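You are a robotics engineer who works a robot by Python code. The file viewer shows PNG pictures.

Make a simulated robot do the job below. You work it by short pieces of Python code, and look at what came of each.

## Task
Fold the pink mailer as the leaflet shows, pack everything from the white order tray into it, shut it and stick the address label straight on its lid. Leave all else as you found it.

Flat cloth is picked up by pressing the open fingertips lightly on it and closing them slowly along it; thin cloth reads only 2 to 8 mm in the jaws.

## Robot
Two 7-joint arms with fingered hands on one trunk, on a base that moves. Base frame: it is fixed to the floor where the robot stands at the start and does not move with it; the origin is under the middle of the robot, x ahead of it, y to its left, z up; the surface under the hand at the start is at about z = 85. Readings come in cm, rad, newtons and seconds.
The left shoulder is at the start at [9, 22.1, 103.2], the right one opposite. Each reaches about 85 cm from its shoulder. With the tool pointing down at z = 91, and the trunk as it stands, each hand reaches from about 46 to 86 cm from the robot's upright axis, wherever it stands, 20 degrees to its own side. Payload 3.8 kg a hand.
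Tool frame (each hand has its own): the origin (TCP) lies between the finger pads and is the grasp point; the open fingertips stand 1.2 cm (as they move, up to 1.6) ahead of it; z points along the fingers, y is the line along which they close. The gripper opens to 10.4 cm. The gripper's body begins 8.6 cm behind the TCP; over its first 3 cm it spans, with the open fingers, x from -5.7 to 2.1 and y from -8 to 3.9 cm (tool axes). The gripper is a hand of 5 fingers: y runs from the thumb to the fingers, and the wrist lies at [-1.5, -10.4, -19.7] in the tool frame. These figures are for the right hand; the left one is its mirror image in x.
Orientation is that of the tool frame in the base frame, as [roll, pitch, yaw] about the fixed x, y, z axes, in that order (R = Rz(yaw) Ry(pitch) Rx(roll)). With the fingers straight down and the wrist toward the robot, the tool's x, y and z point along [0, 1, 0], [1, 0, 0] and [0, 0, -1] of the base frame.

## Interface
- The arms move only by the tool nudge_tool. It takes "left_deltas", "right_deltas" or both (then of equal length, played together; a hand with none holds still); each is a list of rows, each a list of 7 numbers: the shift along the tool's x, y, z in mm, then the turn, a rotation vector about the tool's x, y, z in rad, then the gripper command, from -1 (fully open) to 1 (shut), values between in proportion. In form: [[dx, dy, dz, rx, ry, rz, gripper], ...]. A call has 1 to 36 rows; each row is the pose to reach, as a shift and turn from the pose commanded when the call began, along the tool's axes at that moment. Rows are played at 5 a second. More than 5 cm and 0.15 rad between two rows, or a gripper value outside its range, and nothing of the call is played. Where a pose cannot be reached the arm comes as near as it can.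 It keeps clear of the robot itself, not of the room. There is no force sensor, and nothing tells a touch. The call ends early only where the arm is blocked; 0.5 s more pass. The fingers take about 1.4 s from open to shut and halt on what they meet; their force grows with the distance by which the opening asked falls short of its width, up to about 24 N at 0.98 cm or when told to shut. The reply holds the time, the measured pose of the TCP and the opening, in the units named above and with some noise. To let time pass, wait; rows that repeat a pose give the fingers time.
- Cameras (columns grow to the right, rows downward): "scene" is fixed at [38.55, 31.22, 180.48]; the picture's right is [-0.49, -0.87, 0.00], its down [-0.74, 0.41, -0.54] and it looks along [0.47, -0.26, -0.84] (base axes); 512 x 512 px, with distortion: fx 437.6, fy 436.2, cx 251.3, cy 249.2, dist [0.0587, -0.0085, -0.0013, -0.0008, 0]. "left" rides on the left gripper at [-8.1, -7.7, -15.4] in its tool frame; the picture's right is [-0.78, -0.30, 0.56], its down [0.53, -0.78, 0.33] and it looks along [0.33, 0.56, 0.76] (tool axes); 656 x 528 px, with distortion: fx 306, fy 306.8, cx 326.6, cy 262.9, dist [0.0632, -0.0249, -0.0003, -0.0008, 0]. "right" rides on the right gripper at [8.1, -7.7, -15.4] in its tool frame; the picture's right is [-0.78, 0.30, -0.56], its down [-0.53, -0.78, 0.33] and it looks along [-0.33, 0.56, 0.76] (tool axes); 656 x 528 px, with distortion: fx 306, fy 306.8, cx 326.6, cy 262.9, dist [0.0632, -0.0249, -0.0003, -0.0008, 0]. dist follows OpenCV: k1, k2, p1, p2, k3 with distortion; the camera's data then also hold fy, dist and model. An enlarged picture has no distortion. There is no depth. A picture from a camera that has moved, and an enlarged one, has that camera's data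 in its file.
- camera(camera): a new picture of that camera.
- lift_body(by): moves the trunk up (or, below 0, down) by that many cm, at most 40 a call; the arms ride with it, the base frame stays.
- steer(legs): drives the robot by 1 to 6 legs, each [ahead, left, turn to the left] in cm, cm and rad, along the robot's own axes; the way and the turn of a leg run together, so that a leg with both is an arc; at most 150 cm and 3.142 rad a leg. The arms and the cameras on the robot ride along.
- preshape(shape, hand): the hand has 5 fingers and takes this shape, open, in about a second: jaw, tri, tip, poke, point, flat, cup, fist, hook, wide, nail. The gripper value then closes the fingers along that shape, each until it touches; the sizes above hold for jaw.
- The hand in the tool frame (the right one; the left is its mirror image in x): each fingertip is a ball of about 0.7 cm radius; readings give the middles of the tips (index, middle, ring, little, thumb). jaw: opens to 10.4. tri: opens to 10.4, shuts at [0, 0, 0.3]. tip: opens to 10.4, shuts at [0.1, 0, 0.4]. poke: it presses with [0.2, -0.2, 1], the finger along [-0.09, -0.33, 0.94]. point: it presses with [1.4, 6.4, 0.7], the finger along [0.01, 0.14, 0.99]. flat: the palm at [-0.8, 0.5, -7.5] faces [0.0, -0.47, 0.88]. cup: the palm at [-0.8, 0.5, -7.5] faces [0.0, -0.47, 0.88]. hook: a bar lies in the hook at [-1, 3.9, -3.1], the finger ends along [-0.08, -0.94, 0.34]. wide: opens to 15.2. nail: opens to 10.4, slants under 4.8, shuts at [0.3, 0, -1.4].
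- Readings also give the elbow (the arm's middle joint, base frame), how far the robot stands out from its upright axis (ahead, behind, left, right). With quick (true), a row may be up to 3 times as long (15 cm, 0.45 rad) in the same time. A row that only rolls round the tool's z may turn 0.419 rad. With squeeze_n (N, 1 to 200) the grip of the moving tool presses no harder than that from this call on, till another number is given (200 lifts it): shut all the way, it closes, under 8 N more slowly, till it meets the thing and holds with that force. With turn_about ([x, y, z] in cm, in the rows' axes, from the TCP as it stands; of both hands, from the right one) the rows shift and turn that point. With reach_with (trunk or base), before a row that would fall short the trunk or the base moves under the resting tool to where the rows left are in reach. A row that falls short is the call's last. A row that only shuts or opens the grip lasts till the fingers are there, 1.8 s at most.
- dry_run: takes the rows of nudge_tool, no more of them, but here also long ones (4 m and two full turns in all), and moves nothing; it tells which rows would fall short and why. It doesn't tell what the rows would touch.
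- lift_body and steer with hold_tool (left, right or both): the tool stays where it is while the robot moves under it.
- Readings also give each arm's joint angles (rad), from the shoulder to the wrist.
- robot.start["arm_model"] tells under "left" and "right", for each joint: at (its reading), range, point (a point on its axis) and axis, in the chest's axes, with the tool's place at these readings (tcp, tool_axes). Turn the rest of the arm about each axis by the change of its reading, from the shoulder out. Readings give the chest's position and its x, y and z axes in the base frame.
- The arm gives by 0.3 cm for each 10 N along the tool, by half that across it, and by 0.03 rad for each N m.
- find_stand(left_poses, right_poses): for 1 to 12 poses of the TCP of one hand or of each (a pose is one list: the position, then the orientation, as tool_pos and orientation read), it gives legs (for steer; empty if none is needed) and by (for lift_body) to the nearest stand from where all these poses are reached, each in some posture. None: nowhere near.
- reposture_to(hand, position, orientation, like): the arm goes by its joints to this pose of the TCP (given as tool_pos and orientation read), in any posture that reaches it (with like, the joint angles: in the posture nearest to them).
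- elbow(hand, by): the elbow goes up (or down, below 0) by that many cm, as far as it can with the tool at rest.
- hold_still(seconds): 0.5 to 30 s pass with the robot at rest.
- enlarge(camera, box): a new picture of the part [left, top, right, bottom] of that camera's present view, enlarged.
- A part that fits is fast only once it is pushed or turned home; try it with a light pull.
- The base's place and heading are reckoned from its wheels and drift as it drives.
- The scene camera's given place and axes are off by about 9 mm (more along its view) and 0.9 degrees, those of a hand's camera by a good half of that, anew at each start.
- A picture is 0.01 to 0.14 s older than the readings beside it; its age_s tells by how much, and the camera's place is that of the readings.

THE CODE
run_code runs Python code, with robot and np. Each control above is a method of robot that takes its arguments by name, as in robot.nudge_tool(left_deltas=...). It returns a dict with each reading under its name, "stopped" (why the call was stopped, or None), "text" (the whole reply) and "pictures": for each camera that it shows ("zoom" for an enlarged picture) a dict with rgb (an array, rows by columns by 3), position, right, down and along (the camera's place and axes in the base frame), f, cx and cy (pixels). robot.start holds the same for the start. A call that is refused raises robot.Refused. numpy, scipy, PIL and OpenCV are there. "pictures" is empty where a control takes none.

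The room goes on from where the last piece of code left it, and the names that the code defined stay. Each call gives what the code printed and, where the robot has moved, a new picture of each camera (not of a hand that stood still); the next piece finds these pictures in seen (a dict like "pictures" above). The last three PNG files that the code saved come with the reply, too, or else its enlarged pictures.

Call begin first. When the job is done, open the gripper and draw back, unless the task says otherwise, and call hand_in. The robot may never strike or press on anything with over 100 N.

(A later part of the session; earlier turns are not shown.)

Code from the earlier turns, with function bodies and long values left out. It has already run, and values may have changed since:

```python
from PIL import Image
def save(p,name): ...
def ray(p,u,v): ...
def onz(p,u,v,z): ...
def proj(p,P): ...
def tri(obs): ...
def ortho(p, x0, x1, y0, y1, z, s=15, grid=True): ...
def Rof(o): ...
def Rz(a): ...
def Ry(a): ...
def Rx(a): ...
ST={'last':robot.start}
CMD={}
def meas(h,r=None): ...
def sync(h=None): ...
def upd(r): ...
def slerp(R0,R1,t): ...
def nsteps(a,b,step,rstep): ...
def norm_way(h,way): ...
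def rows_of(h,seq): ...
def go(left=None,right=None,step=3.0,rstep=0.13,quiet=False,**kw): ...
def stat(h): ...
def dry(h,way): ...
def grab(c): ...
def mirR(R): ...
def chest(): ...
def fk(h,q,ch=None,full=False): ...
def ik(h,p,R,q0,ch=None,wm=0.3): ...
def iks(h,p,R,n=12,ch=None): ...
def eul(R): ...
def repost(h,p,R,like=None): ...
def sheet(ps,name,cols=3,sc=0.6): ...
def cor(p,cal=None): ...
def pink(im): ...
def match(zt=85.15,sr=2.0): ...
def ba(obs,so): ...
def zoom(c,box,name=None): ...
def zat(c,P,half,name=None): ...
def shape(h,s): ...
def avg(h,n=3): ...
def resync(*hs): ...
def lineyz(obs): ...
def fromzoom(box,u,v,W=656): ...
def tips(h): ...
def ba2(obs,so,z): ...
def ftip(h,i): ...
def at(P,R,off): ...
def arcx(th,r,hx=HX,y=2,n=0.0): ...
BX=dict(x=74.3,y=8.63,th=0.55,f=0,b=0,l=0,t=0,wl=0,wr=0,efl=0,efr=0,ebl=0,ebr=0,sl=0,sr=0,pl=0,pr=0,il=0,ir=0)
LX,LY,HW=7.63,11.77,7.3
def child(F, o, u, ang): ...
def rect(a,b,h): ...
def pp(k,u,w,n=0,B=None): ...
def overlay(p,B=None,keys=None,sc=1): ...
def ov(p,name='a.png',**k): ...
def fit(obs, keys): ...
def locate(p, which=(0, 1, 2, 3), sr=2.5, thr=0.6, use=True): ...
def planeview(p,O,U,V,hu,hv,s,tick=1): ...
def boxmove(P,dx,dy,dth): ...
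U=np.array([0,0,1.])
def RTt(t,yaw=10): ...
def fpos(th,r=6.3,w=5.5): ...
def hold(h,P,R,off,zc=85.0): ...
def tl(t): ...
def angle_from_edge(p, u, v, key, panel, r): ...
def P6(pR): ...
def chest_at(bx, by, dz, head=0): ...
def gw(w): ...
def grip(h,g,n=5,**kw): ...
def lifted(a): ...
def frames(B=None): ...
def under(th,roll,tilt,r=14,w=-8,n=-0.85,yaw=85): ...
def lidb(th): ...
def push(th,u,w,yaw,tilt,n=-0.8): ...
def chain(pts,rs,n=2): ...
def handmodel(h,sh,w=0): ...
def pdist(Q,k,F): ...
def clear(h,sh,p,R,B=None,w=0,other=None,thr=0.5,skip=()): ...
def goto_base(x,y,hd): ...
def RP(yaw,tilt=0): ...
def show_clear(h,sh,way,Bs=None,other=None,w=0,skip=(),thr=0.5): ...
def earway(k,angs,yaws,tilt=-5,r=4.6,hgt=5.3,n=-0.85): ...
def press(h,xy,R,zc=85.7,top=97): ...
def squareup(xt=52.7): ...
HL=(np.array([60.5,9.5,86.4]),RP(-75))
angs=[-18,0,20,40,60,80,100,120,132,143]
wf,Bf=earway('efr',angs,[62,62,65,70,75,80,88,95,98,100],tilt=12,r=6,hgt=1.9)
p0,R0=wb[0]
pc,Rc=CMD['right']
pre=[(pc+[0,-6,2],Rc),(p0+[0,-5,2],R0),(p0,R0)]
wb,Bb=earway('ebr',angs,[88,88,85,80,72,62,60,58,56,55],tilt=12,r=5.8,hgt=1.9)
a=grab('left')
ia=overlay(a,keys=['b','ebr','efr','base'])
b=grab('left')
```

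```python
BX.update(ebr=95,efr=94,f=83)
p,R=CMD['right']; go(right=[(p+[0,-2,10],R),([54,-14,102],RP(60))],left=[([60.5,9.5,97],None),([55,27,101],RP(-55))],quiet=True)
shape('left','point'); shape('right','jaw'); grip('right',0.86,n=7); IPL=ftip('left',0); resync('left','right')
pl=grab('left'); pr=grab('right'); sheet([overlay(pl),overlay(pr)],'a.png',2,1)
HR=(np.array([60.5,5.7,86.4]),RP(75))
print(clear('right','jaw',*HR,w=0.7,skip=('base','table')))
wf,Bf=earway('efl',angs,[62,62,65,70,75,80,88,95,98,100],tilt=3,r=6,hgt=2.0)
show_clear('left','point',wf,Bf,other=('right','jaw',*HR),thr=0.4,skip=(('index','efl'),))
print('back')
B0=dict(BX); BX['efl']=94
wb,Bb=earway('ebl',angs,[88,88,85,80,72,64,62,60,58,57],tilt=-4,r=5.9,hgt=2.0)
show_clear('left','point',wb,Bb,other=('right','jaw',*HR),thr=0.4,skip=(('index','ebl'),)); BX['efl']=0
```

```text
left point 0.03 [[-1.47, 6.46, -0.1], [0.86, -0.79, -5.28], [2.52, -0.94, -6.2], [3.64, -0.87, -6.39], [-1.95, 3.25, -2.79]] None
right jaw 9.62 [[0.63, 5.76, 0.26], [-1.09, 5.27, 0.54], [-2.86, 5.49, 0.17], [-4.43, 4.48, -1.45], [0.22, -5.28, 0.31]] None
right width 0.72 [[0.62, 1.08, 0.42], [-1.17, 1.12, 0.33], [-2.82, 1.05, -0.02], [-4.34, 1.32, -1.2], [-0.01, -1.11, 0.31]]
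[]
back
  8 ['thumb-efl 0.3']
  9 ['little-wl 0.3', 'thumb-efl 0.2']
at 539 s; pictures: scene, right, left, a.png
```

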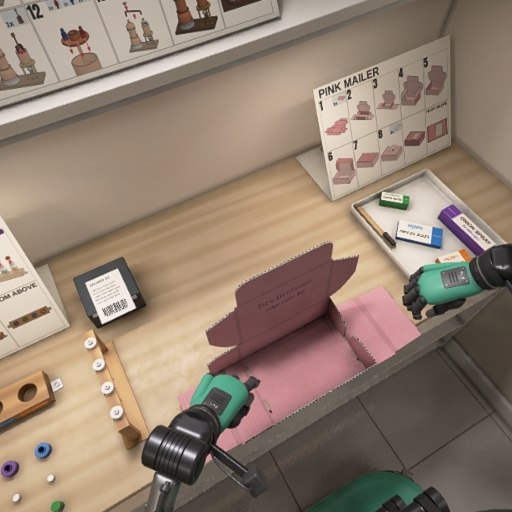

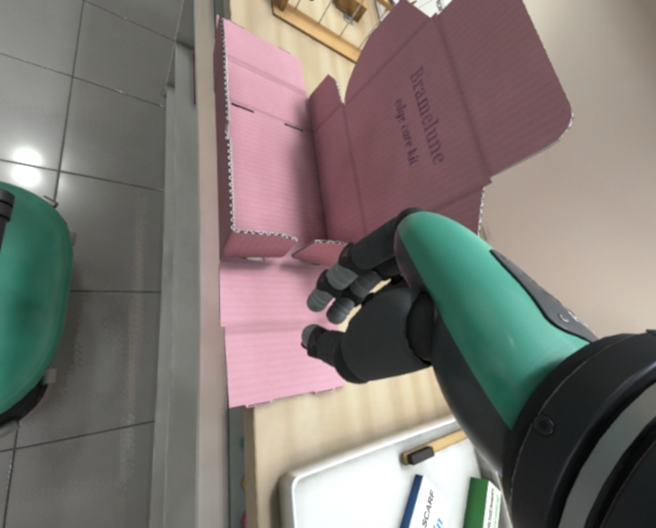

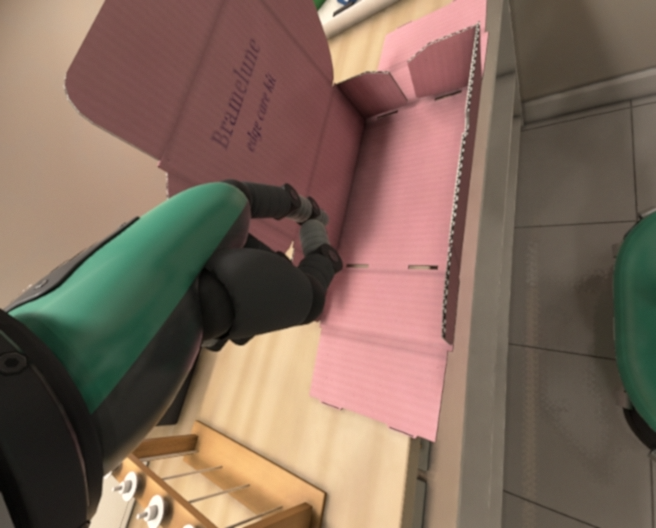

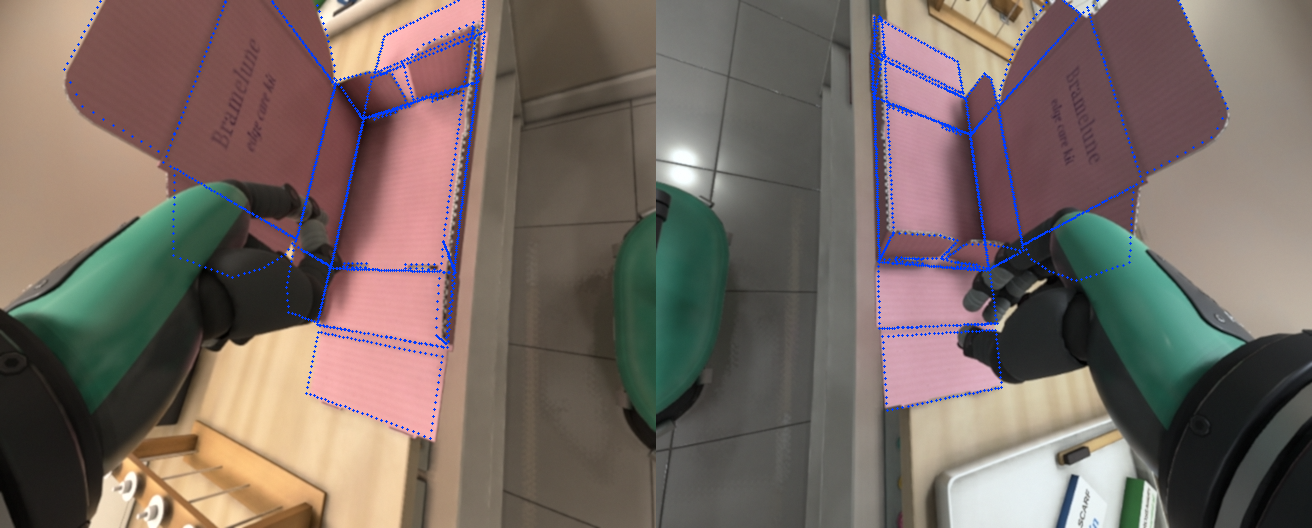

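```python
angs=[-18,0,20,40,60,80,100,120,132,141]
wf,Bf=earway('efl',angs,[62,62,65,70,75,80,88,95,98,100],tilt=3,r=6,hgt=2.0)
p0,R0=wf[0]
go(left=[(p0+10*U,R0)],quiet=True)
press('right',(60.5,5.7),RP(75),zc=85.55,top=98); print(tips('right')[:,2])
go(left=[(p0+3*U,R0)],quiet=True); resync('left'); go(left=[wf[0]],step=2,quiet=True)
go(left=wf[1:],step=0.7,rstep=0.06)
BX['efl']=140; a=grab('right'); ia=overlay(a,keys=['f','efl','base'])
go(left=wf[8:3:-1],step=1.5)
BX['efl']=92; b=grab('right'); sheet([ia[:300,150:470],overlay(b,keys=['f','efl','base'])[:300,150:470]],'a.png',2,1.5)
```

```text
right pos [60.53  5.75 86.49] err [0.03 0.05 0.94] rot err 0.011 w 0.81 q [ 0.87  0.48 -0.75  1.78  1.15 -1.37 -0.46] t 545.8
[86.07 86.17 86.54 87.74 86.23]
left pos [59.45 21.03 87.07] err [ 0.12  0.   -0.18] rot err 0.003 w 0.03 q [ 0.94  0.76 -0.75  1.67  1.67 -1.48 -1.08] t 557.8
left pos [56.86 29.29 87.12] err [-0.02 -0.09 -0.17] rot err 0.004 w 9.64 q [ 0.65  1.14 -0.56  1.94  1.7  -1.18 -0.81] t 559.8
at 560 s; pictures: scene, right, left, a.png
```

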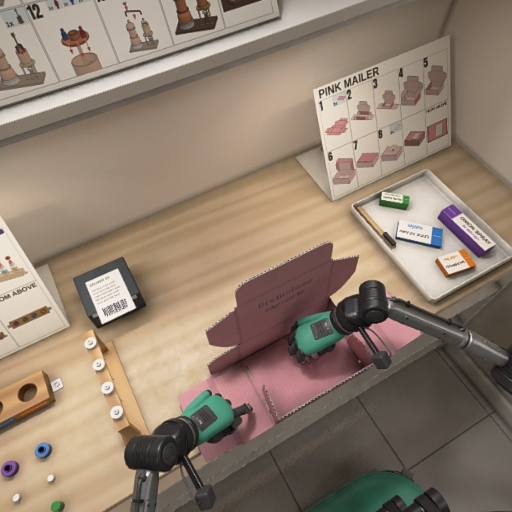

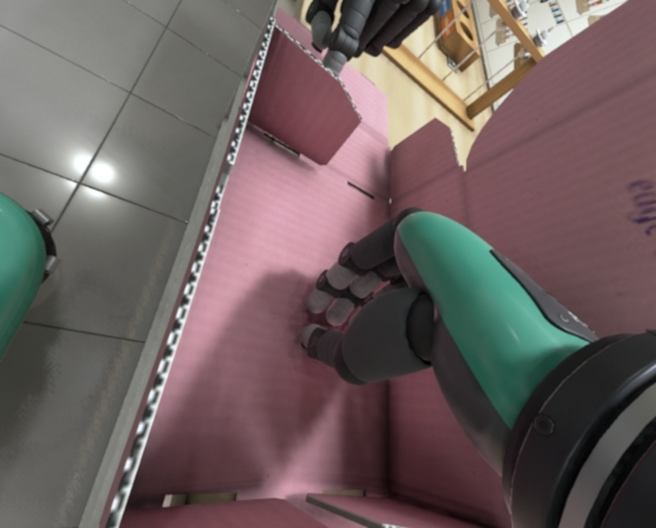

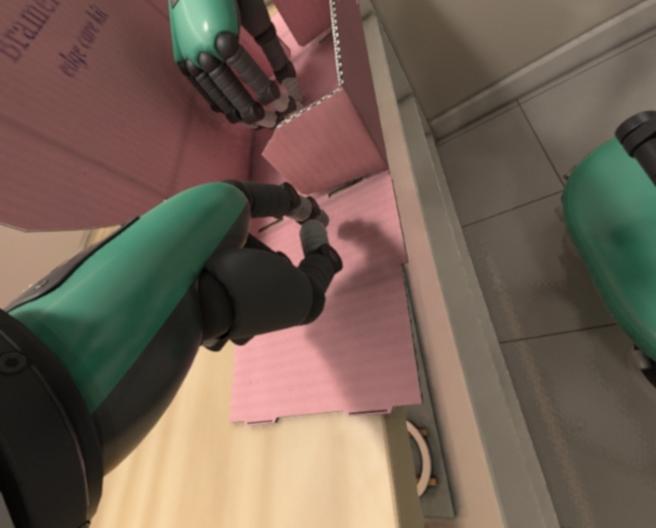

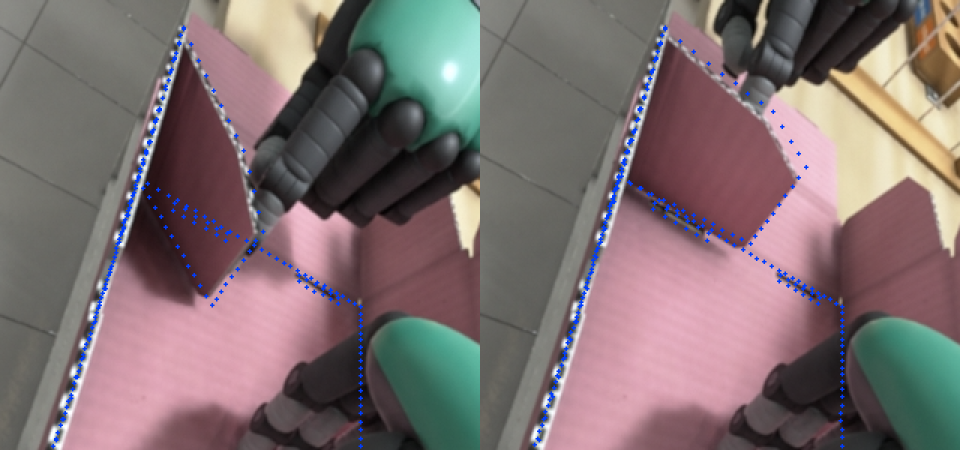

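```python
BX['efl']=95
angs=[-18,0,20,40,60,80,100,120,132,138]
wb,Bb=earway('ebl',angs,[86,86,84,80,72,64,62,60,58,57],tilt=-4,r=5.9,hgt=2.0)
p0,R0=wb[0]; pc,Rc=CMD['left']
pre=[(pc+[0,3.2,2.5],RP(-75,-6)),(p0+[0,3.0,2.5],RP(-86,-8)),(p0,R0)]
show_clear('left','point',pre+wb,[BX]*3+Bb,other=('right','jaw',*HR),thr=0.4,skip=(('index','ebl'),))
for p,R in pre: print('wrist',p+R@[1.5,-10.4,-19.7],'tip',p+R@IPL)
go(left=pre[:2],step=2,quiet=True); resync('left'); go(left=pre[2:],step=1.5,quiet=True)
go(left=wb[1:],step=0.7,rstep=0.06)
BX['ebl']=138; a=grab('right'); ia=overlay(a,keys=['b','ebl','base'])
go(left=wb[8:3:-1],step=1.5)
BX['ebl']=92; b=grab('right'); sheet([ia[:300,200:520],overlay(b,keys=['b','ebl','base'])[:300,200:520]],'a.png',2,1.5)
```

```text
11 ['thumb-efl 0.3']
  12 ['thumb-efl 0.3']
wrist [ 56.18  40.97 110.47] tip [57.15 26.08 89.17]
wrist [ 72.53  41.58 110.91] tip [70.58 27.53 89.11]
wrist [ 72.42  40.02 107.84] tip [70.59 24.48 87.05]
left pos [61.45 21.38 87.62] err [ 0.35 -0.05  0.04] rot err 0.003 w 9.64 q [ 0.89  0.84 -0.74  1.91  1.24 -1.29 -0.21] t 572.7
left pos [62.87 29.27 87.55] err [ 0.21 -0.04 -0.04] rot err 0.003 w 9.64 q [ 0.9   0.92 -0.67  1.71  1.51 -1.38 -0.72] t 574.9
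at 575 s; pictures: scene, left, a.png
```

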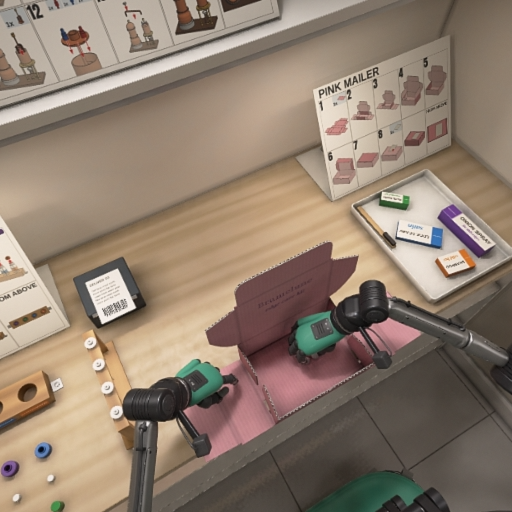

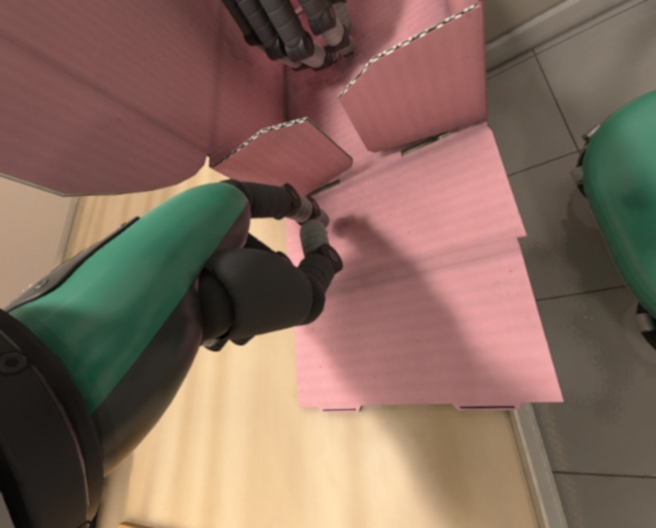

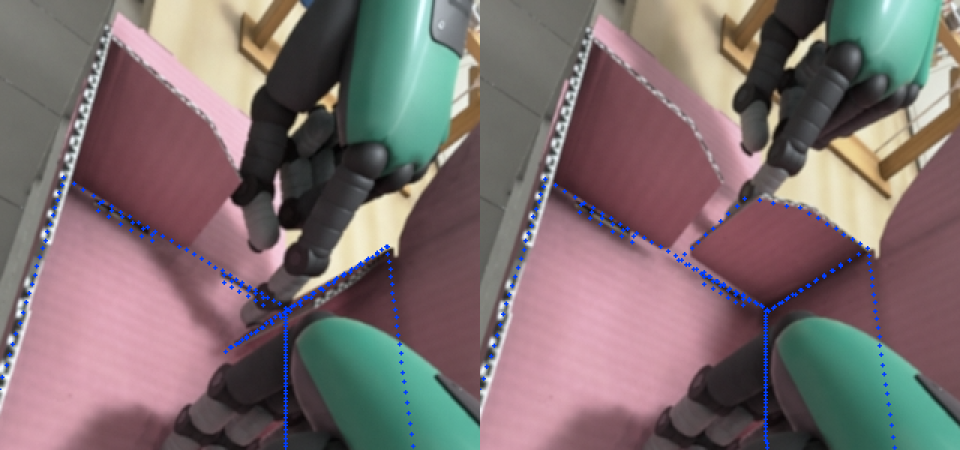

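```python
BX.update(ebl=93)
p,R=CMD['left']; go(left=[(p+[0,1,10],R),([50,32,101],RP(-55))],quiet=True)
shape('left','nail'); grip('left',0.2,n=6); THL=ftip('left',4)
def Mc(th): return min(th,28+0.19*(th-28)) if th>0 else 0
def sideway(k,angs,yaw=65):
    h='left' if k=='l' else 'right'; off=THL if k=='l' else THR; sg=1 if k=='l' else -1
    way=[];Bs=[]
    for a in angs:
        B=dict(BX); B['s'+k]=a; B['p'+k]=0.45*Mc(a); B['i'+k]=0.4*Mc(a)
        way.append(at(pp('i'+k,5.3,sg*6.15,-0.85,B),RP(BX['th']-sg*(yaw+max(a,0)*0.15),27-max(a,0)*0.1),off)); Bs.append(B)
    return way,Bs
ws,Bs=sideway('l',[-1.5,5,12,20,30,40,50,60,70,80,90])
p0,R0=ws[0]; pre=[(p0+[-2,4.5,9],R0),(p0+[-2,4.5,0],R0),(p0+[-0.5,2,0],R0)]
HR=(np.array([60.5,3.6,86.4]),RP(80)); print(clear('right','jaw',*HR,w=0.7,skip=('base','table')))
show_clear('left','nail',pre+ws,[BX]*3+Bs,other=('right','jaw',*HR),thr=0.4,skip=(('thumb','il'),))
print(p0+R0@THL)
```

```text
left nail 9.14 [[-0.04, 5.9, 0.19], [0.82, -0.42, -4.8], [2.53, -0.93, -5.84], [3.61, -0.95, -6.4], [-0.16, -5.69, 0.17]] None
left width 4.14 [[-0.24, 2.78, -1.37], [0.97, -0.42, -4.67], [2.47, -0.68, -5.55], [3.75, -0.78, -6.23], [-0.15, -2.74, -1.5]]
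[]
[54.14 32.89 83.9 ]
at 581 s; pictures: scene, left
```

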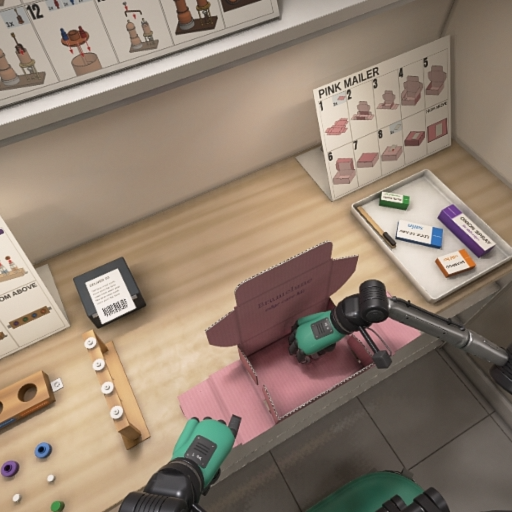

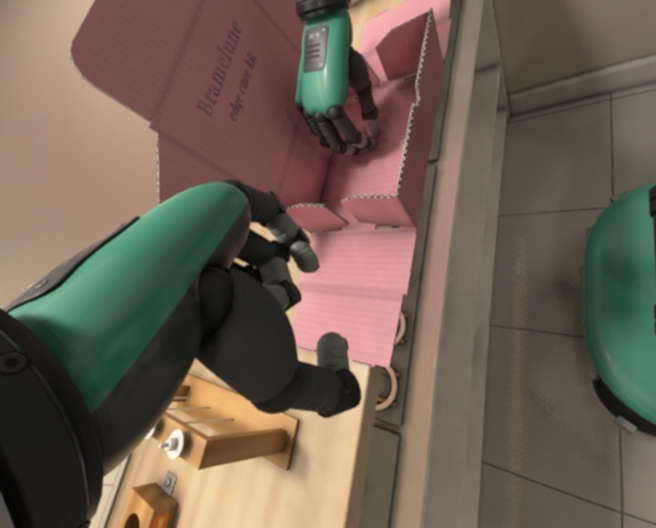

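```python
go(right=[([60.5,5.7,87.6],None),([60.5,3.6,87.6],RP(80)),([60.5,3.6,85.55],RP(80))],step=0.9)
go(left=pre[:1],quiet=True); resync('left')
pl=grab('left'); Image.fromarray(ortho(cor(pl),48,70,16,42,85.1,25)).save('a.png')
go(left=pre[1:]+ws[:1],step=1.0); print(tips('left')[[0,4]])
```

```text
right pos [60.68  3.6  86.54] err [0.18 0.   0.99] rot err 0.010 w 0.95 q [ 0.87  0.52 -0.72  1.76  1.24 -1.41 -0.58] t 583.5
left pos [55.92 30.13 83.56] err [ 0.32  0.01 -0.24] rot err 0.007 w 4.25 q [ 0.86  1.48 -1.19  1.93  2.68 -0.58 -1.65] t 590.2
[[56.65 28.36 86.03]
 [54.46 32.89 83.67]]
at 590 s; pictures: scene, right, left, a.png
```

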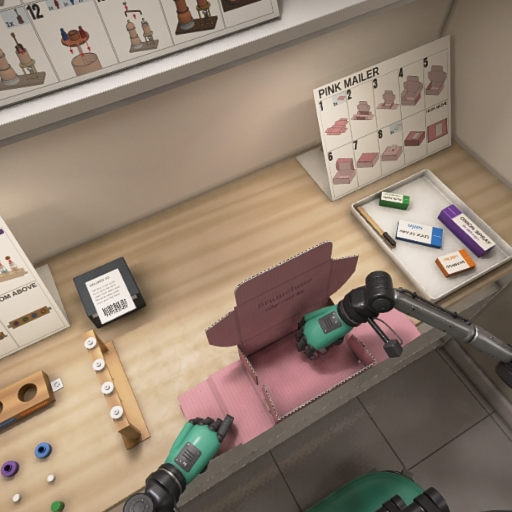

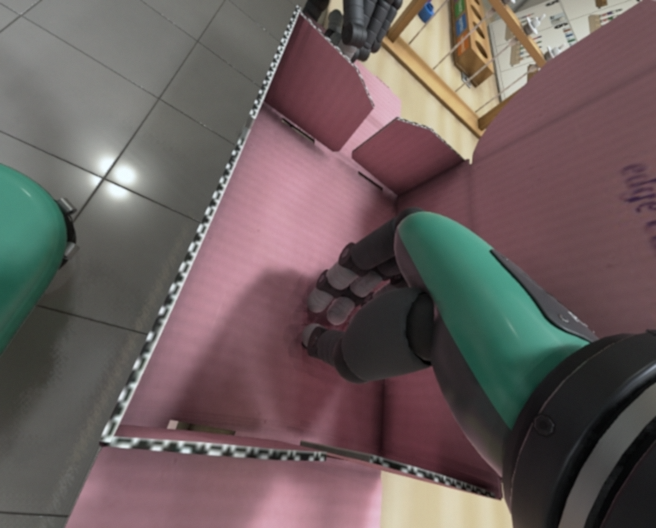

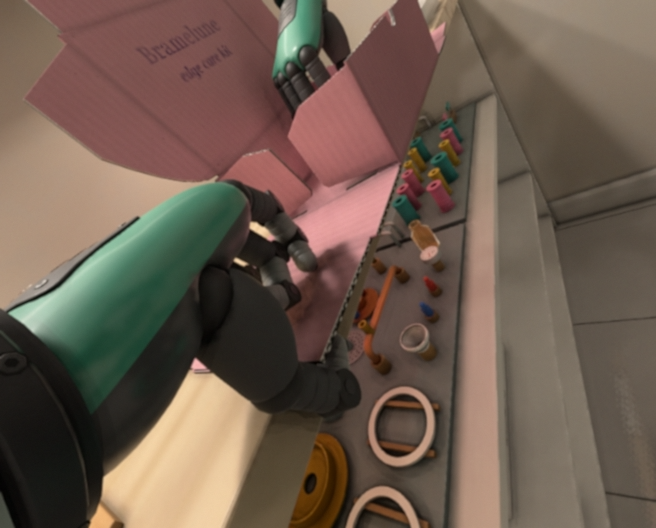

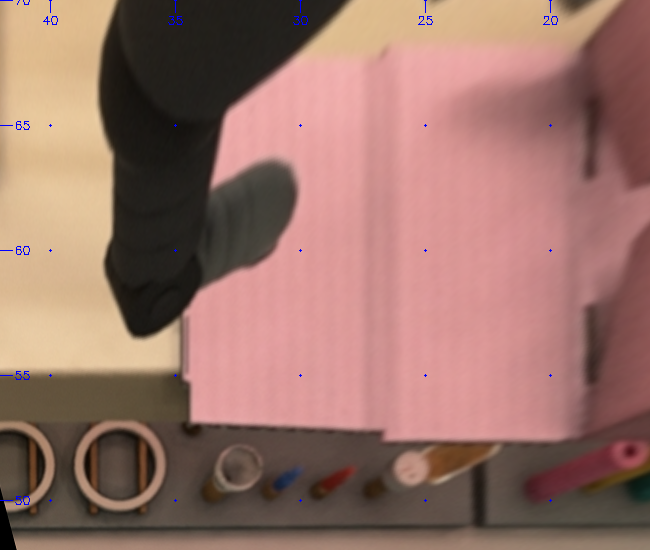

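```python
print(dry('left',ws[1:]).split('\n')[0])
go(left=ws[1:7],step=1.0,rstep=0.06)
BX.update({k:Bs[6][k] for k in ('sl','pl','il')}); ov(grab('left'),keys=['sl','pl','il','efl','base'])
```

```text
every row is in reach
left pos [55.44 23.51 95.95] err [ 0.22 -0.06 -0.21] rot err 0.004 w 4.2 q [ 1.16  1.42 -1.1   2.11  2.23 -0.76 -0.94] t 595.0
at 595 s; pictures: scene, left, a.png
```

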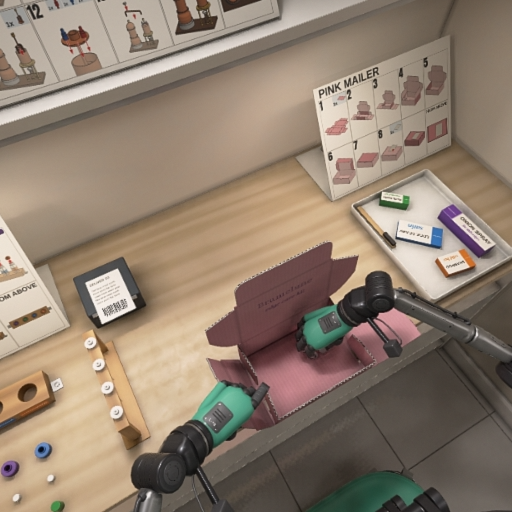

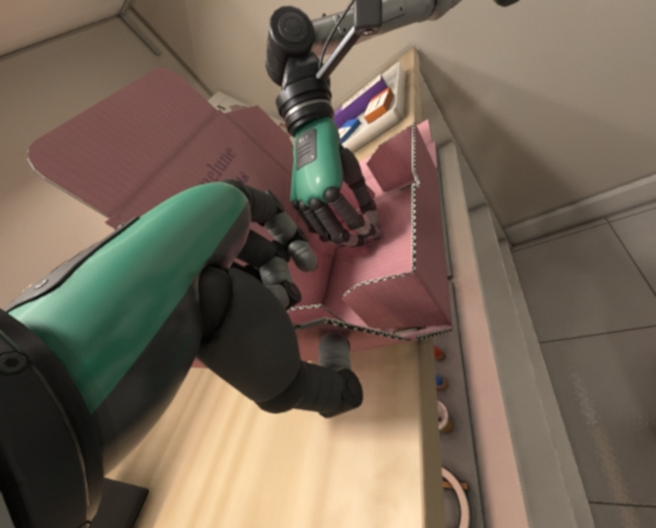

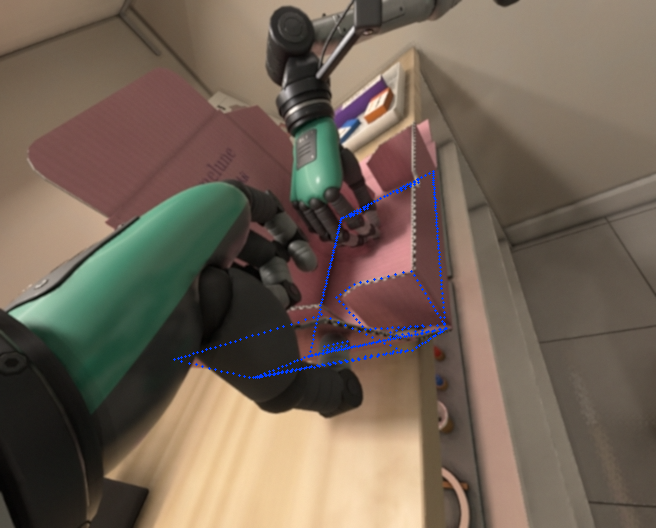

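```python
w2=[(p+[min(3,1.0*(i+1)),0,0],R) for i,(p,R) in enumerate(ws[7:])]
show_clear('left','nail',w2,Bs[7:],other=('right','jaw',*CMD['right']),thr=0.4,skip=(('thumb','il'),))
go(left=w2,step=1.0,rstep=0.06)
BX.update({k:Bs[-1][k] for k in ('sl','pl','il')}); a=overlay(grab('left'),keys=['sl','pl','il','efl','base']); a2=overlay(grab('right'),keys=['sl','pl','il','efl','base'])
back=w2[-2::-1]+[(p+[3,0,0],R) for p,R in ws[6:3:-1]]
go(left=back,step=2)
p,R=CMD['left']; go(left=[(p+[-1,2.5,1],R),(p+[-4,3,10],RP(-55))],quiet=True)
BX.update(sl=50,pl=0,il=0); b=overlay(grab('left'),keys=['sl','pl','il','efl','base'])
sheet([a,a2,b],'a.png',3,0.7)
```

```text
left pos [58.11 13.76 97.53] err [ 0.2  -0.13 -0.08] rot err 0.006 w 4.28 q [ 1.32  1.02 -1.14  1.99  1.91 -0.89 -0.61] t 597.9
left pos [58.54 27.32 92.62] err [ 0.17 -0.01 -0.3 ] rot err 0.006 w 4.2 q [ 0.99  1.4  -1.01  1.95  2.33 -0.76 -1.15] t 600.9
at 602 s; pictures: scene, left, a.png
```

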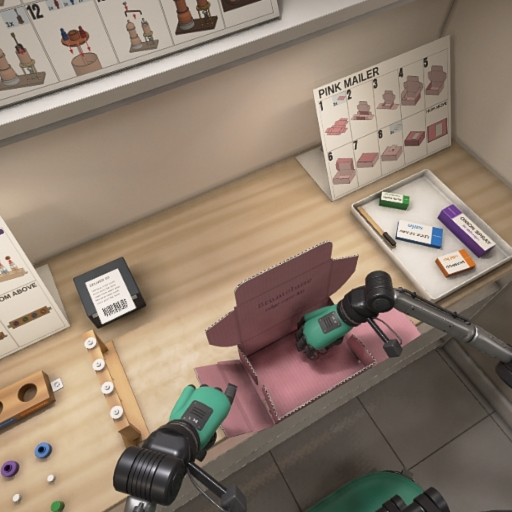

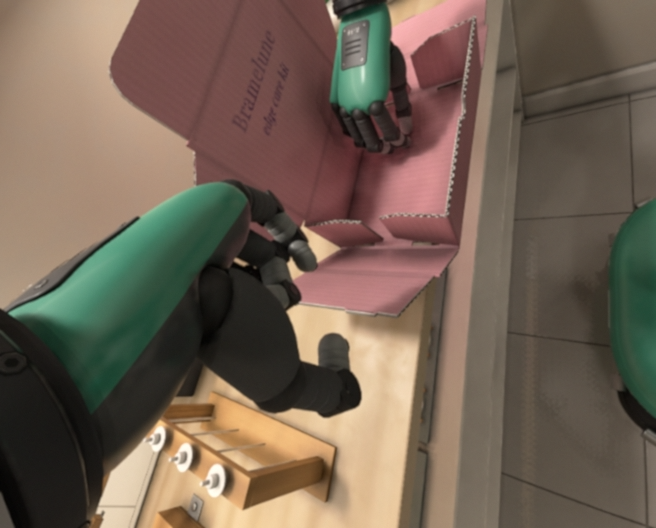

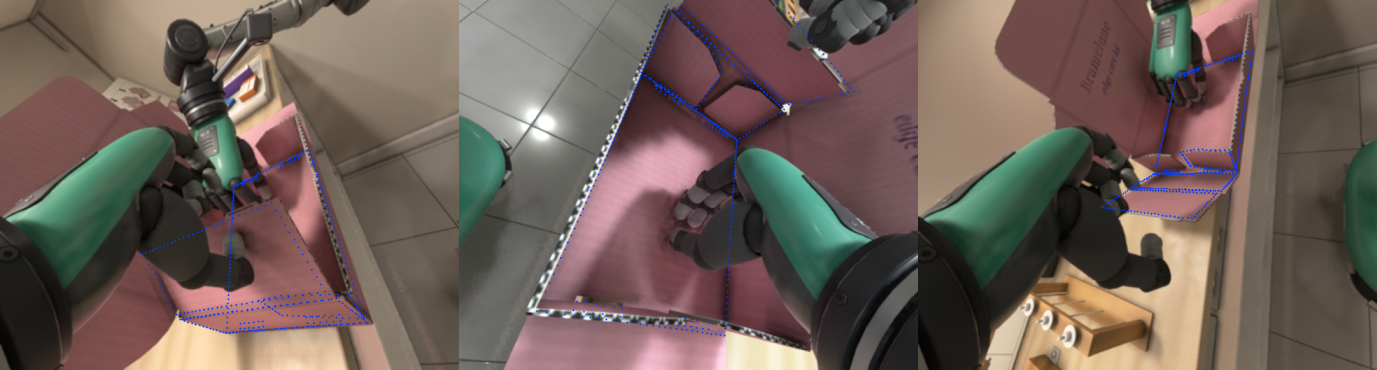

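```python
go(right=[([60.5,3.6,99],None),([50,-17,101],RP(55))],quiet=True)
shape('right','nail'); shape('left','jaw')
go(left=[(None,None,0.86)],right=[(None,None,0.2)],quiet=True); upd(robot.hold_still(seconds=1.5)); THR=ftip('right',4); print(THR,ST['last']['left_fingertips'])
HL=(np.array([60.5,11.6,86.4]),RP(-80)); print(clear('left','jaw',*HL,w=0.7,skip=('base','table')))
p,R=CMD['left']; go(left=[(p+[0,-6,2],R)],quiet=True)
press('left',(60.5,11.6),RP(-80),zc=85.55,top=100)
ws,Bs=sideway('r',[-1.5,5,12,20,30,40,50,60,70,80,90])
p0,R0=ws[0]; pre=[(p0+[-2,-4.5,9],R0),(p0+[-2,-4.5,0.2],R0),(p0+[-0.5,-2,0.1],R0)]
show_clear('right','nail',pre+ws,[BX]*3+Bs,other=('left','jaw',*HL),thr=0.4,skip=(('thumb','ir'),))
go(right=pre[:1],quiet=True); resync('right')
pr=grab('right'); Image.fromarray(ortho(cor(pr),48,70,-27,-1,85.1,25)).save('a.png'); print(p0+R0@THR)
```

```text
right nail 9.07 [[0.0, 5.85, 0.18], [-0.84, -0.48, -4.35], [-2.51, -0.76, -5.32], [-3.57, -0.81, -5.87], [0.07, -5.92, 0.22]] None
left jaw 9.49 [[-0.6, 5.56, 0.38], [1.07, 5.14, 0.4], [2.8, 5.17, 0.26], [4.35, 4.77, -1.54], [-0.1, -5.75, 0.13]] None
[ 0.12 -2.88 -1.57] [[-0.63, 1.02, 0.34], [1.08, 0.98, 0.46], [2.69, 1.09, 0.04], [4.18, 1.32, -1.23], [0.0, -1.07, 0.29]]
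[]
left pos [60.47 11.67 86.49] err [-0.03  0.07  0.94] rot err 0.002 w 0.85 q [ 1.2   0.72 -1.16  1.76  1.5  -1.11 -0.5 ] t 618.7
  1 ['little-TRAY 1.0']
[ 54.16 -17.7   83.9 ]
at 622 s; pictures: scene, right, left, a.png
```

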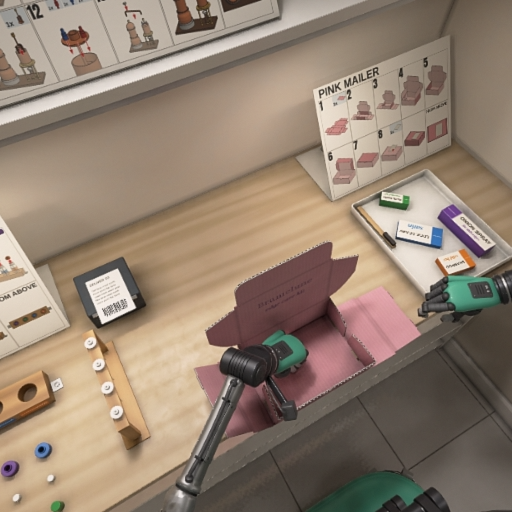

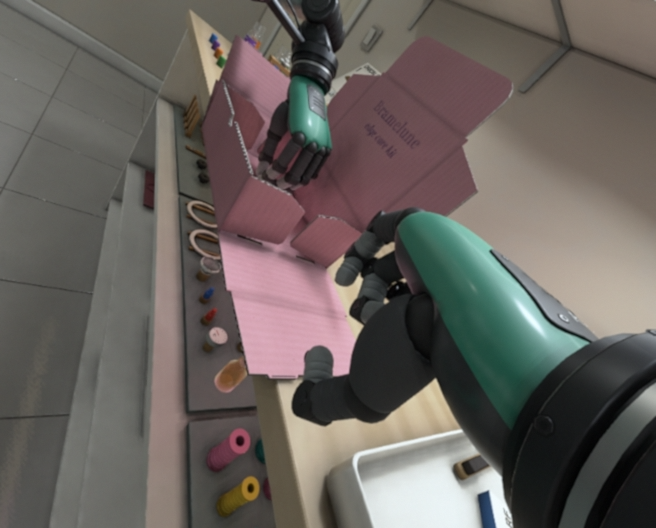

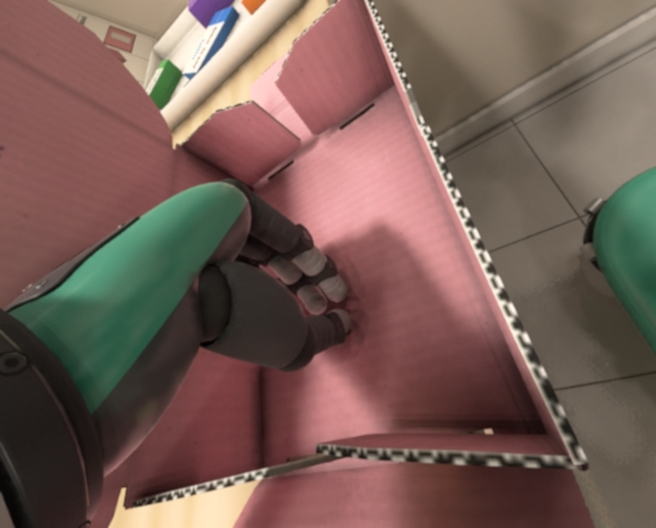

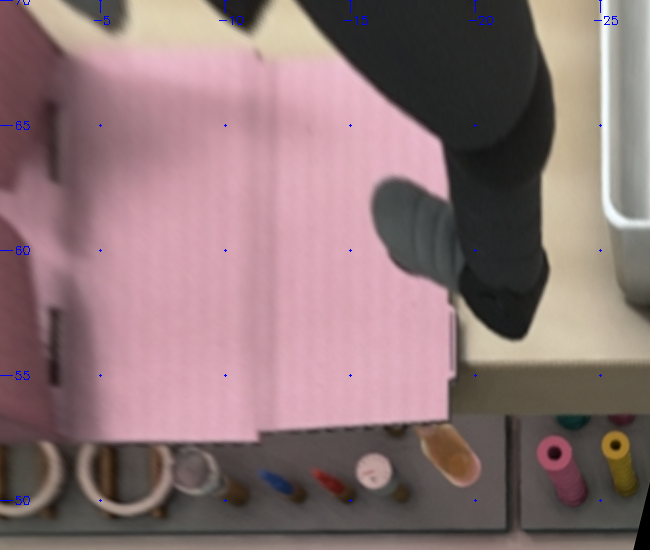

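```python
ws=[(p+[0,0.3,0],R) for p,R in ws]; p0,R0=ws[0]
go(right=[(p0+[-2.3,-3.4,3],R0),(p0+[-2.3,-3.4,0.2],R0),(p0+[-0.5,-2,0.1],R0),ws[0]],step=1.0); print(tips('right')[[0,4]])
go(right=ws[1:7],step=1.0,rstep=0.06)
w2=[(p+[min(3,1.0*(i+1)),0,0],R) for i,(p,R) in enumerate(ws[7:])]
go(right=w2,step=1.0,rstep=0.06)
BX.update({k:Bs[-1][k] for k in ('sr','pr','ir')}); a=overlay(grab('left'),keys=['sr','pr','ir','efr','base'])
back=w2[-2::-1]+[(p+[3,0,0],R) for p,R in ws[6:3:-1]]
go(right=back,step=2)
p,R=CMD['right']; go(right=[(p+[-1,-2.5,1],R),(p+[-4,-3,10],RP(55))],quiet=True)
BX.update(sr=50,pr=0,ir=0); b=overlay(grab('right'),keys=['sr','pr','ir','efr','base'])
sheet([a,b],'a.png',2,0.9)
```

```text
right pos [ 55.62 -14.43  83.67] err [-0.03  0.04 -0.13] rot err 0.004 w 4.29 q [ 0.02  0.55  0.22  1.92  1.58 -1.33 -1.1 ] t 626.1
[[ 56.31 -12.71  86.16]
 [ 54.12 -17.35  83.76]]
right pos [55.16 -8.03 96.25] err [-0.09 -0.12  0.11] rot err 0.004 w 4.24 q [ 0.36  0.67  0.05  2.11  1.58 -1.46 -0.68] t 630.1
right pos [57.95  1.8  97.66] err [0.04 0.03 0.08] rot err 0.005 w 4.28 q [ 0.71  0.52 -0.33  1.99  1.43 -1.47 -0.55] t 633.0
right pos [ 58.22 -11.7   92.8 ] err [-0.2  -0.02 -0.11] rot err 0.008 w 4.26 q [ 0.32  0.65  0.09  1.96  1.6  -1.42 -0.85] t 636.0
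at 638 s; pictures: scene, right, a.png
```

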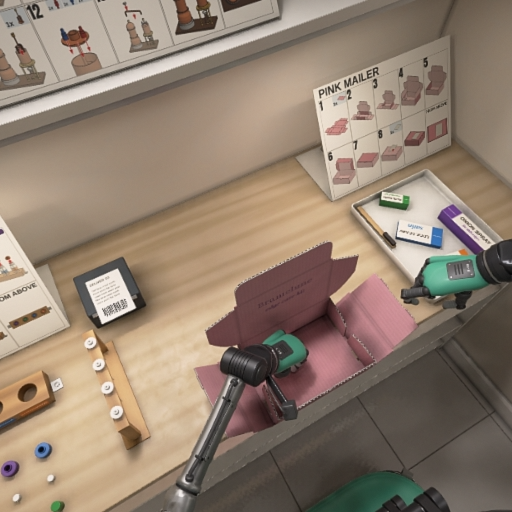

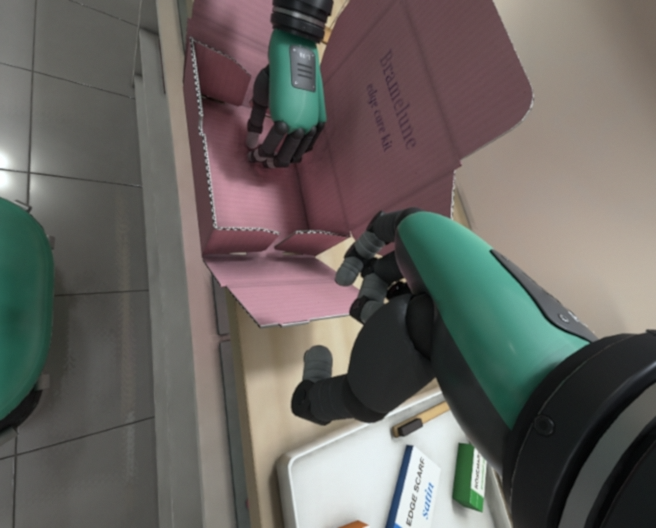

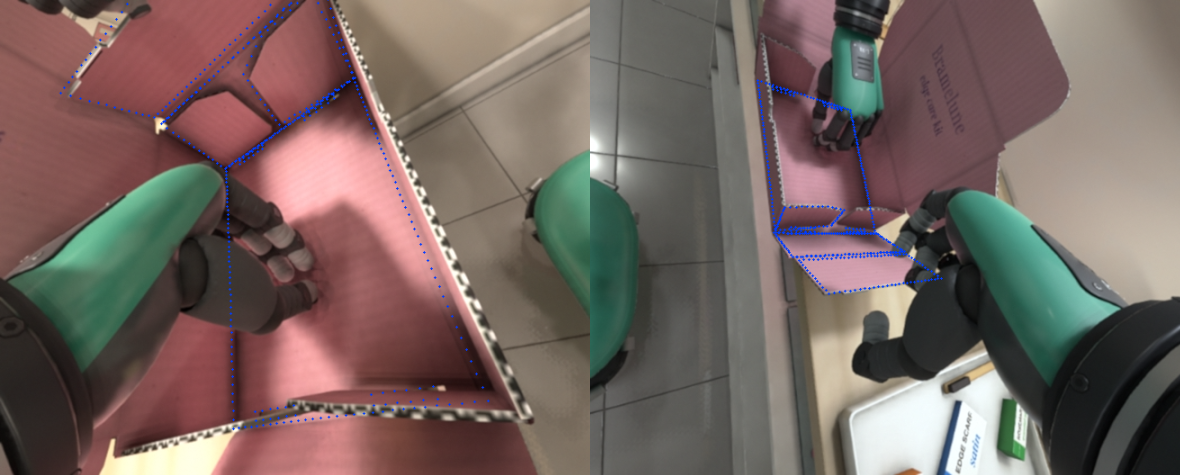

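```python
shape('right','jaw'); grip('right',gw(5.3),n=5)
def rollway(k,xo=-0.8):
    sg=1 if k=='l' else -1; way=[];Bs=[];ws_=[]
    # outer wall, spine each, u, thumb z (None: fixed tilt and opening)
    for s,p,u,tz in [(38,0,5.6,None),(50,0,5.5,None),(60,4,5.3,None),(70,9,5.0,None),(80,14,4.8,None),(88,19,4.5,None),(88,27,4.3,None),(88,36,4.1,None),(89,45,4.0,5.0),(90,52,4,4.8),(90,60,4,4.5),(90,68,4,4.3),(90,75,4,4.0),(90,82,4,3.8),(90,88,4,3.6)]:
        B=dict(BX); B['s'+k]=s; B['p'+k]=p; B['i'+k]=p
        T=pp('i'+k,u,0,-0.85,B); O,A=frames(B)['base']; Tl=A.T@(T-O); ts=sg*Tl[1]-LY
        if tz is None: tilt,w=36,5.3
        else:
            ds,dz=0.87-ts,Tl[2]-tz; tilt=np.degrees(np.arctan2(dz,ds)); w=np.hypot(ds,dz)-1.4
        R=RP(BX['th']-sg*90,tilt); off=np.array([0,w/2+0.7,0.35])
        way.append((T+A@[xo,0,0]-R@off,R,gw(w))); B=dict(B); B['s'+k]=max(s,50); Bs.append(B); ws_.append(w)
    return way,Bs,ws_
wr_,Br,Ww=rollway('r')
for i,((p,R,g),B,w) in enumerate(zip(wr_,Br,Ww)): print(i,p,round(w,1),clear('right','jaw',p,R,B,w,('left','jaw',*CMD['left'],0.7),0.3))
print(dry('right',wr_).split('\n')[0])
```

```text
right jaw 9.48 [[0.47, 5.23, 0.48], [-1.07, 5.2, 0.35], [-2.7, 5.11, 0.24], [-4.28, 4.66, -1.46], [0.05, -5.79, 0.19]] None
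right width 5.34 [[0.65, 3.28, 0.46], [-1.07, 3.37, 0.41], [-2.71, 3.48, 0.09], [-4.27, 3.53, -1.22], [-0.03, -3.51, 0.3]]
0 [ 59.51 -18.52  91.27] 5.3 []
1 [ 59.51 -16.58  93.4 ] 5.3 ['index-ir -0.5', 'middle-ir -0.6', 'ring-ir -0.5', 'little-ir -0.0']
2 [ 59.51 -13.93  95.18] 5.3 ['index-ir -0.0', 'middle-ir -0.3', 'ring-ir -0.1']
3 [ 59.51 -10.8   96.17] 5.3 ['index-ir 0.1', 'middle-ir 0.1', 'ring-ir 0.2']
4 [59.51 -7.64 96.38] 5.3 ['index-ir 0.1', 'middle-ir 0.1']
5 [59.51 -5.14 95.76] 5.3 ['index-ir 0.1', 'middle-ir 0.1']
6 [59.5  -4.12 94.9 ] 5.3 ['index-ir 0.1', 'middle-ir 0.1']
7 [59.5  -3.31 93.72] 5.3 ['index-ir 0.1', 'middle-ir 0.1']
8 [59.5  -2.59 92.35] 5.2 ['index-ir 0.1', 'middle-ir 0.1', 'thumb-sr 0.1']
9 [59.5  -2.39 91.7 ] 5.0 ['index-ir 0.1', 'middle-ir 0.1', 'ring-ir 0.3', 'thumb-sr 0.2']
10 [59.5  -2.42 90.96] 4.5 ['index-ir 0.1', 'middle-ir 0.1', 'ring-ir 0.3', 'thumb-sr 0.1']
11 [59.5  -2.59 90.31] 3.8 ['index-ir 0.1', 'middle-ir 0.1', 'ring-ir 0.2', 'thumb-sr 0.1']
12 [59.5  -2.87 89.74] 3.1 ['index-ir 0.1', 'middle-ir 0.1', 'ring-ir 0.2', 'thumb-sr 0.1']
13 [59.5  -3.23 89.3 ] 2.2 ['index-ir 0.1', 'middle-ir 0.1', 'ring-ir 0.1', 'thumb-sr 0.1']
14 [59.5 -3.6 89. ] 1.4 ['index-ir 0.1', 'middle-ir 0.1', 'ring-ir 0.1', 'little-ir 0.2', 'thumb-sr 0.1']
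every row is in reach
at 641 s; pictures: scene, right
```

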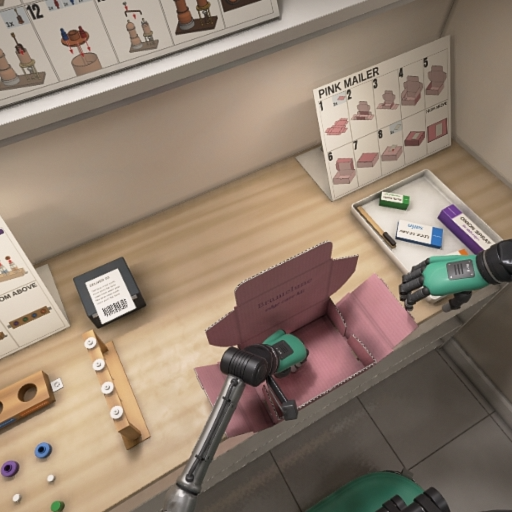

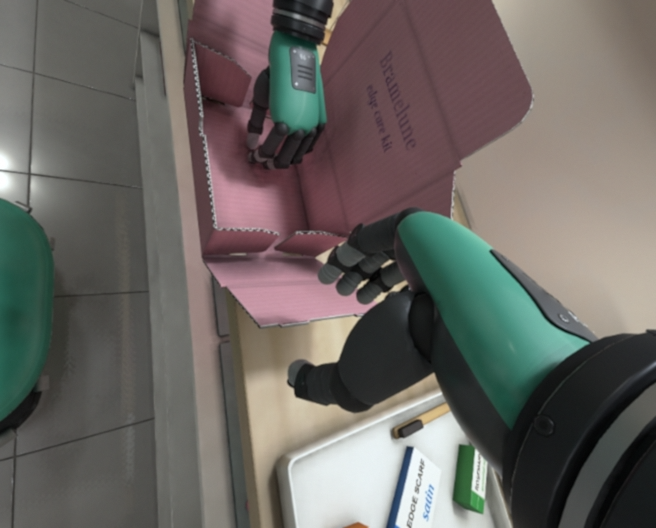

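```python
p0,R0,g0=wr_[0]
go(right=[(p0+[0,-1,9],R0,g0),(p0+[0,-0.5,3],R0,g0)],quiet=True); resync('right')
go(right=wr_[:9],step=0.8,rstep=0.06); print(tips('right')[[1,4]]); stat('left')
BX.update({k:Br[8][k] for k in ('sr','pr','ir')}); ov(grab('left'),keys=['sr','pr','ir','efr','ebr','base'])
```

```text
right pos [59.56 -2.61 92.25] err [ 0.06 -0.02 -0.1 ] rot err 0.006 w 5.29 q [ 0.56  0.54 -0.21  1.67  1.84 -1.45 -1.13] t 652.1
[[60.6   0.26 93.92]
 [59.58 -5.24 89.91]]
left pos [60.65 11.45 86.54] err [ 0.15 -0.15  0.99] rot err 0.004 w 0.72 q [ 1.2   0.72 -1.16  1.76  1.5  -1.11 -0.5 ] t 652.1
at 652 s; pictures: scene, right, a.png
```

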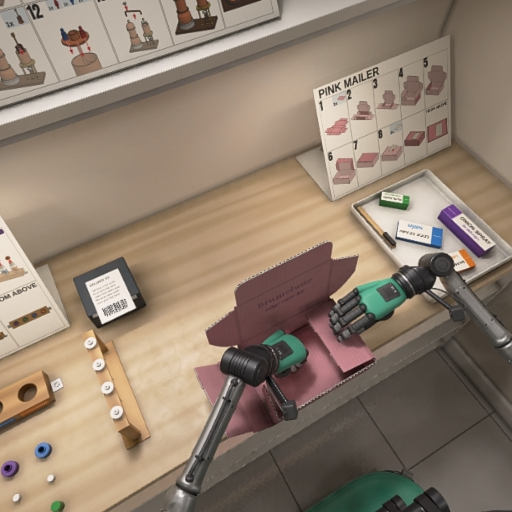

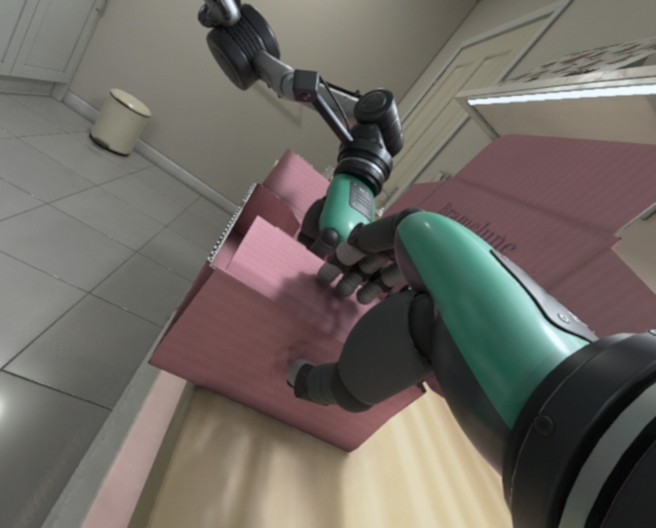

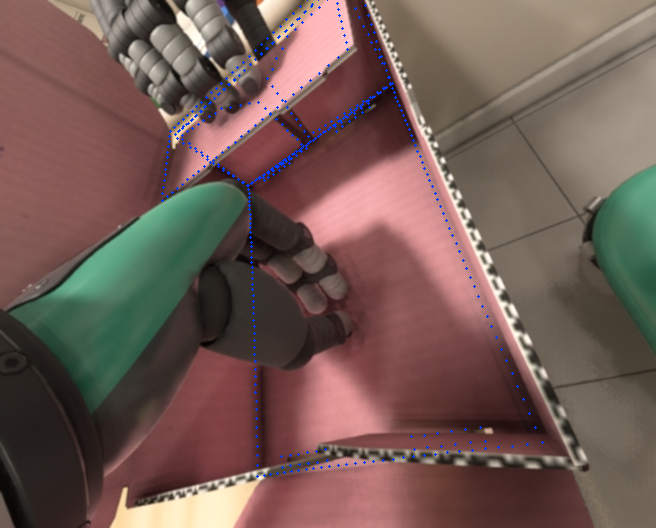

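```python
go(right=wr_[9:13],step=0.4,rstep=0.04); upd(robot.hold_still(seconds=0.6)); print(tips('right')[[0,1,2,4]],ST['last']['right_grip_width']); stat('left')
BX.update({k:Br[12][k] for k in ('sr','pr','ir')}); z=zoom('left',[130,0,430,241]); ov(z,keys=['sr','pr','ir','base'])
```

```text
right pos [59.67 -2.87 89.85] err [0.17 0.   0.11] rot err 0.005 w 3.37 q [ 0.77  0.61 -0.47  1.76  1.49 -1.54 -0.88] t 655.6
[[59.09 -0.67 89.61]
 [60.79 -0.51 89.61]
 [62.36 -0.88 90.01]
 [59.73 -4.97 89.26]] 3.14
left pos [60.62 11.51 86.43] err [ 0.12 -0.09  0.88] rot err 0.005 w 0.77 q [ 1.2   0.72 -1.16  1.76  1.5  -1.11 -0.5 ] t 656.7
at 657 s; pictures: scene, right, a.png
```

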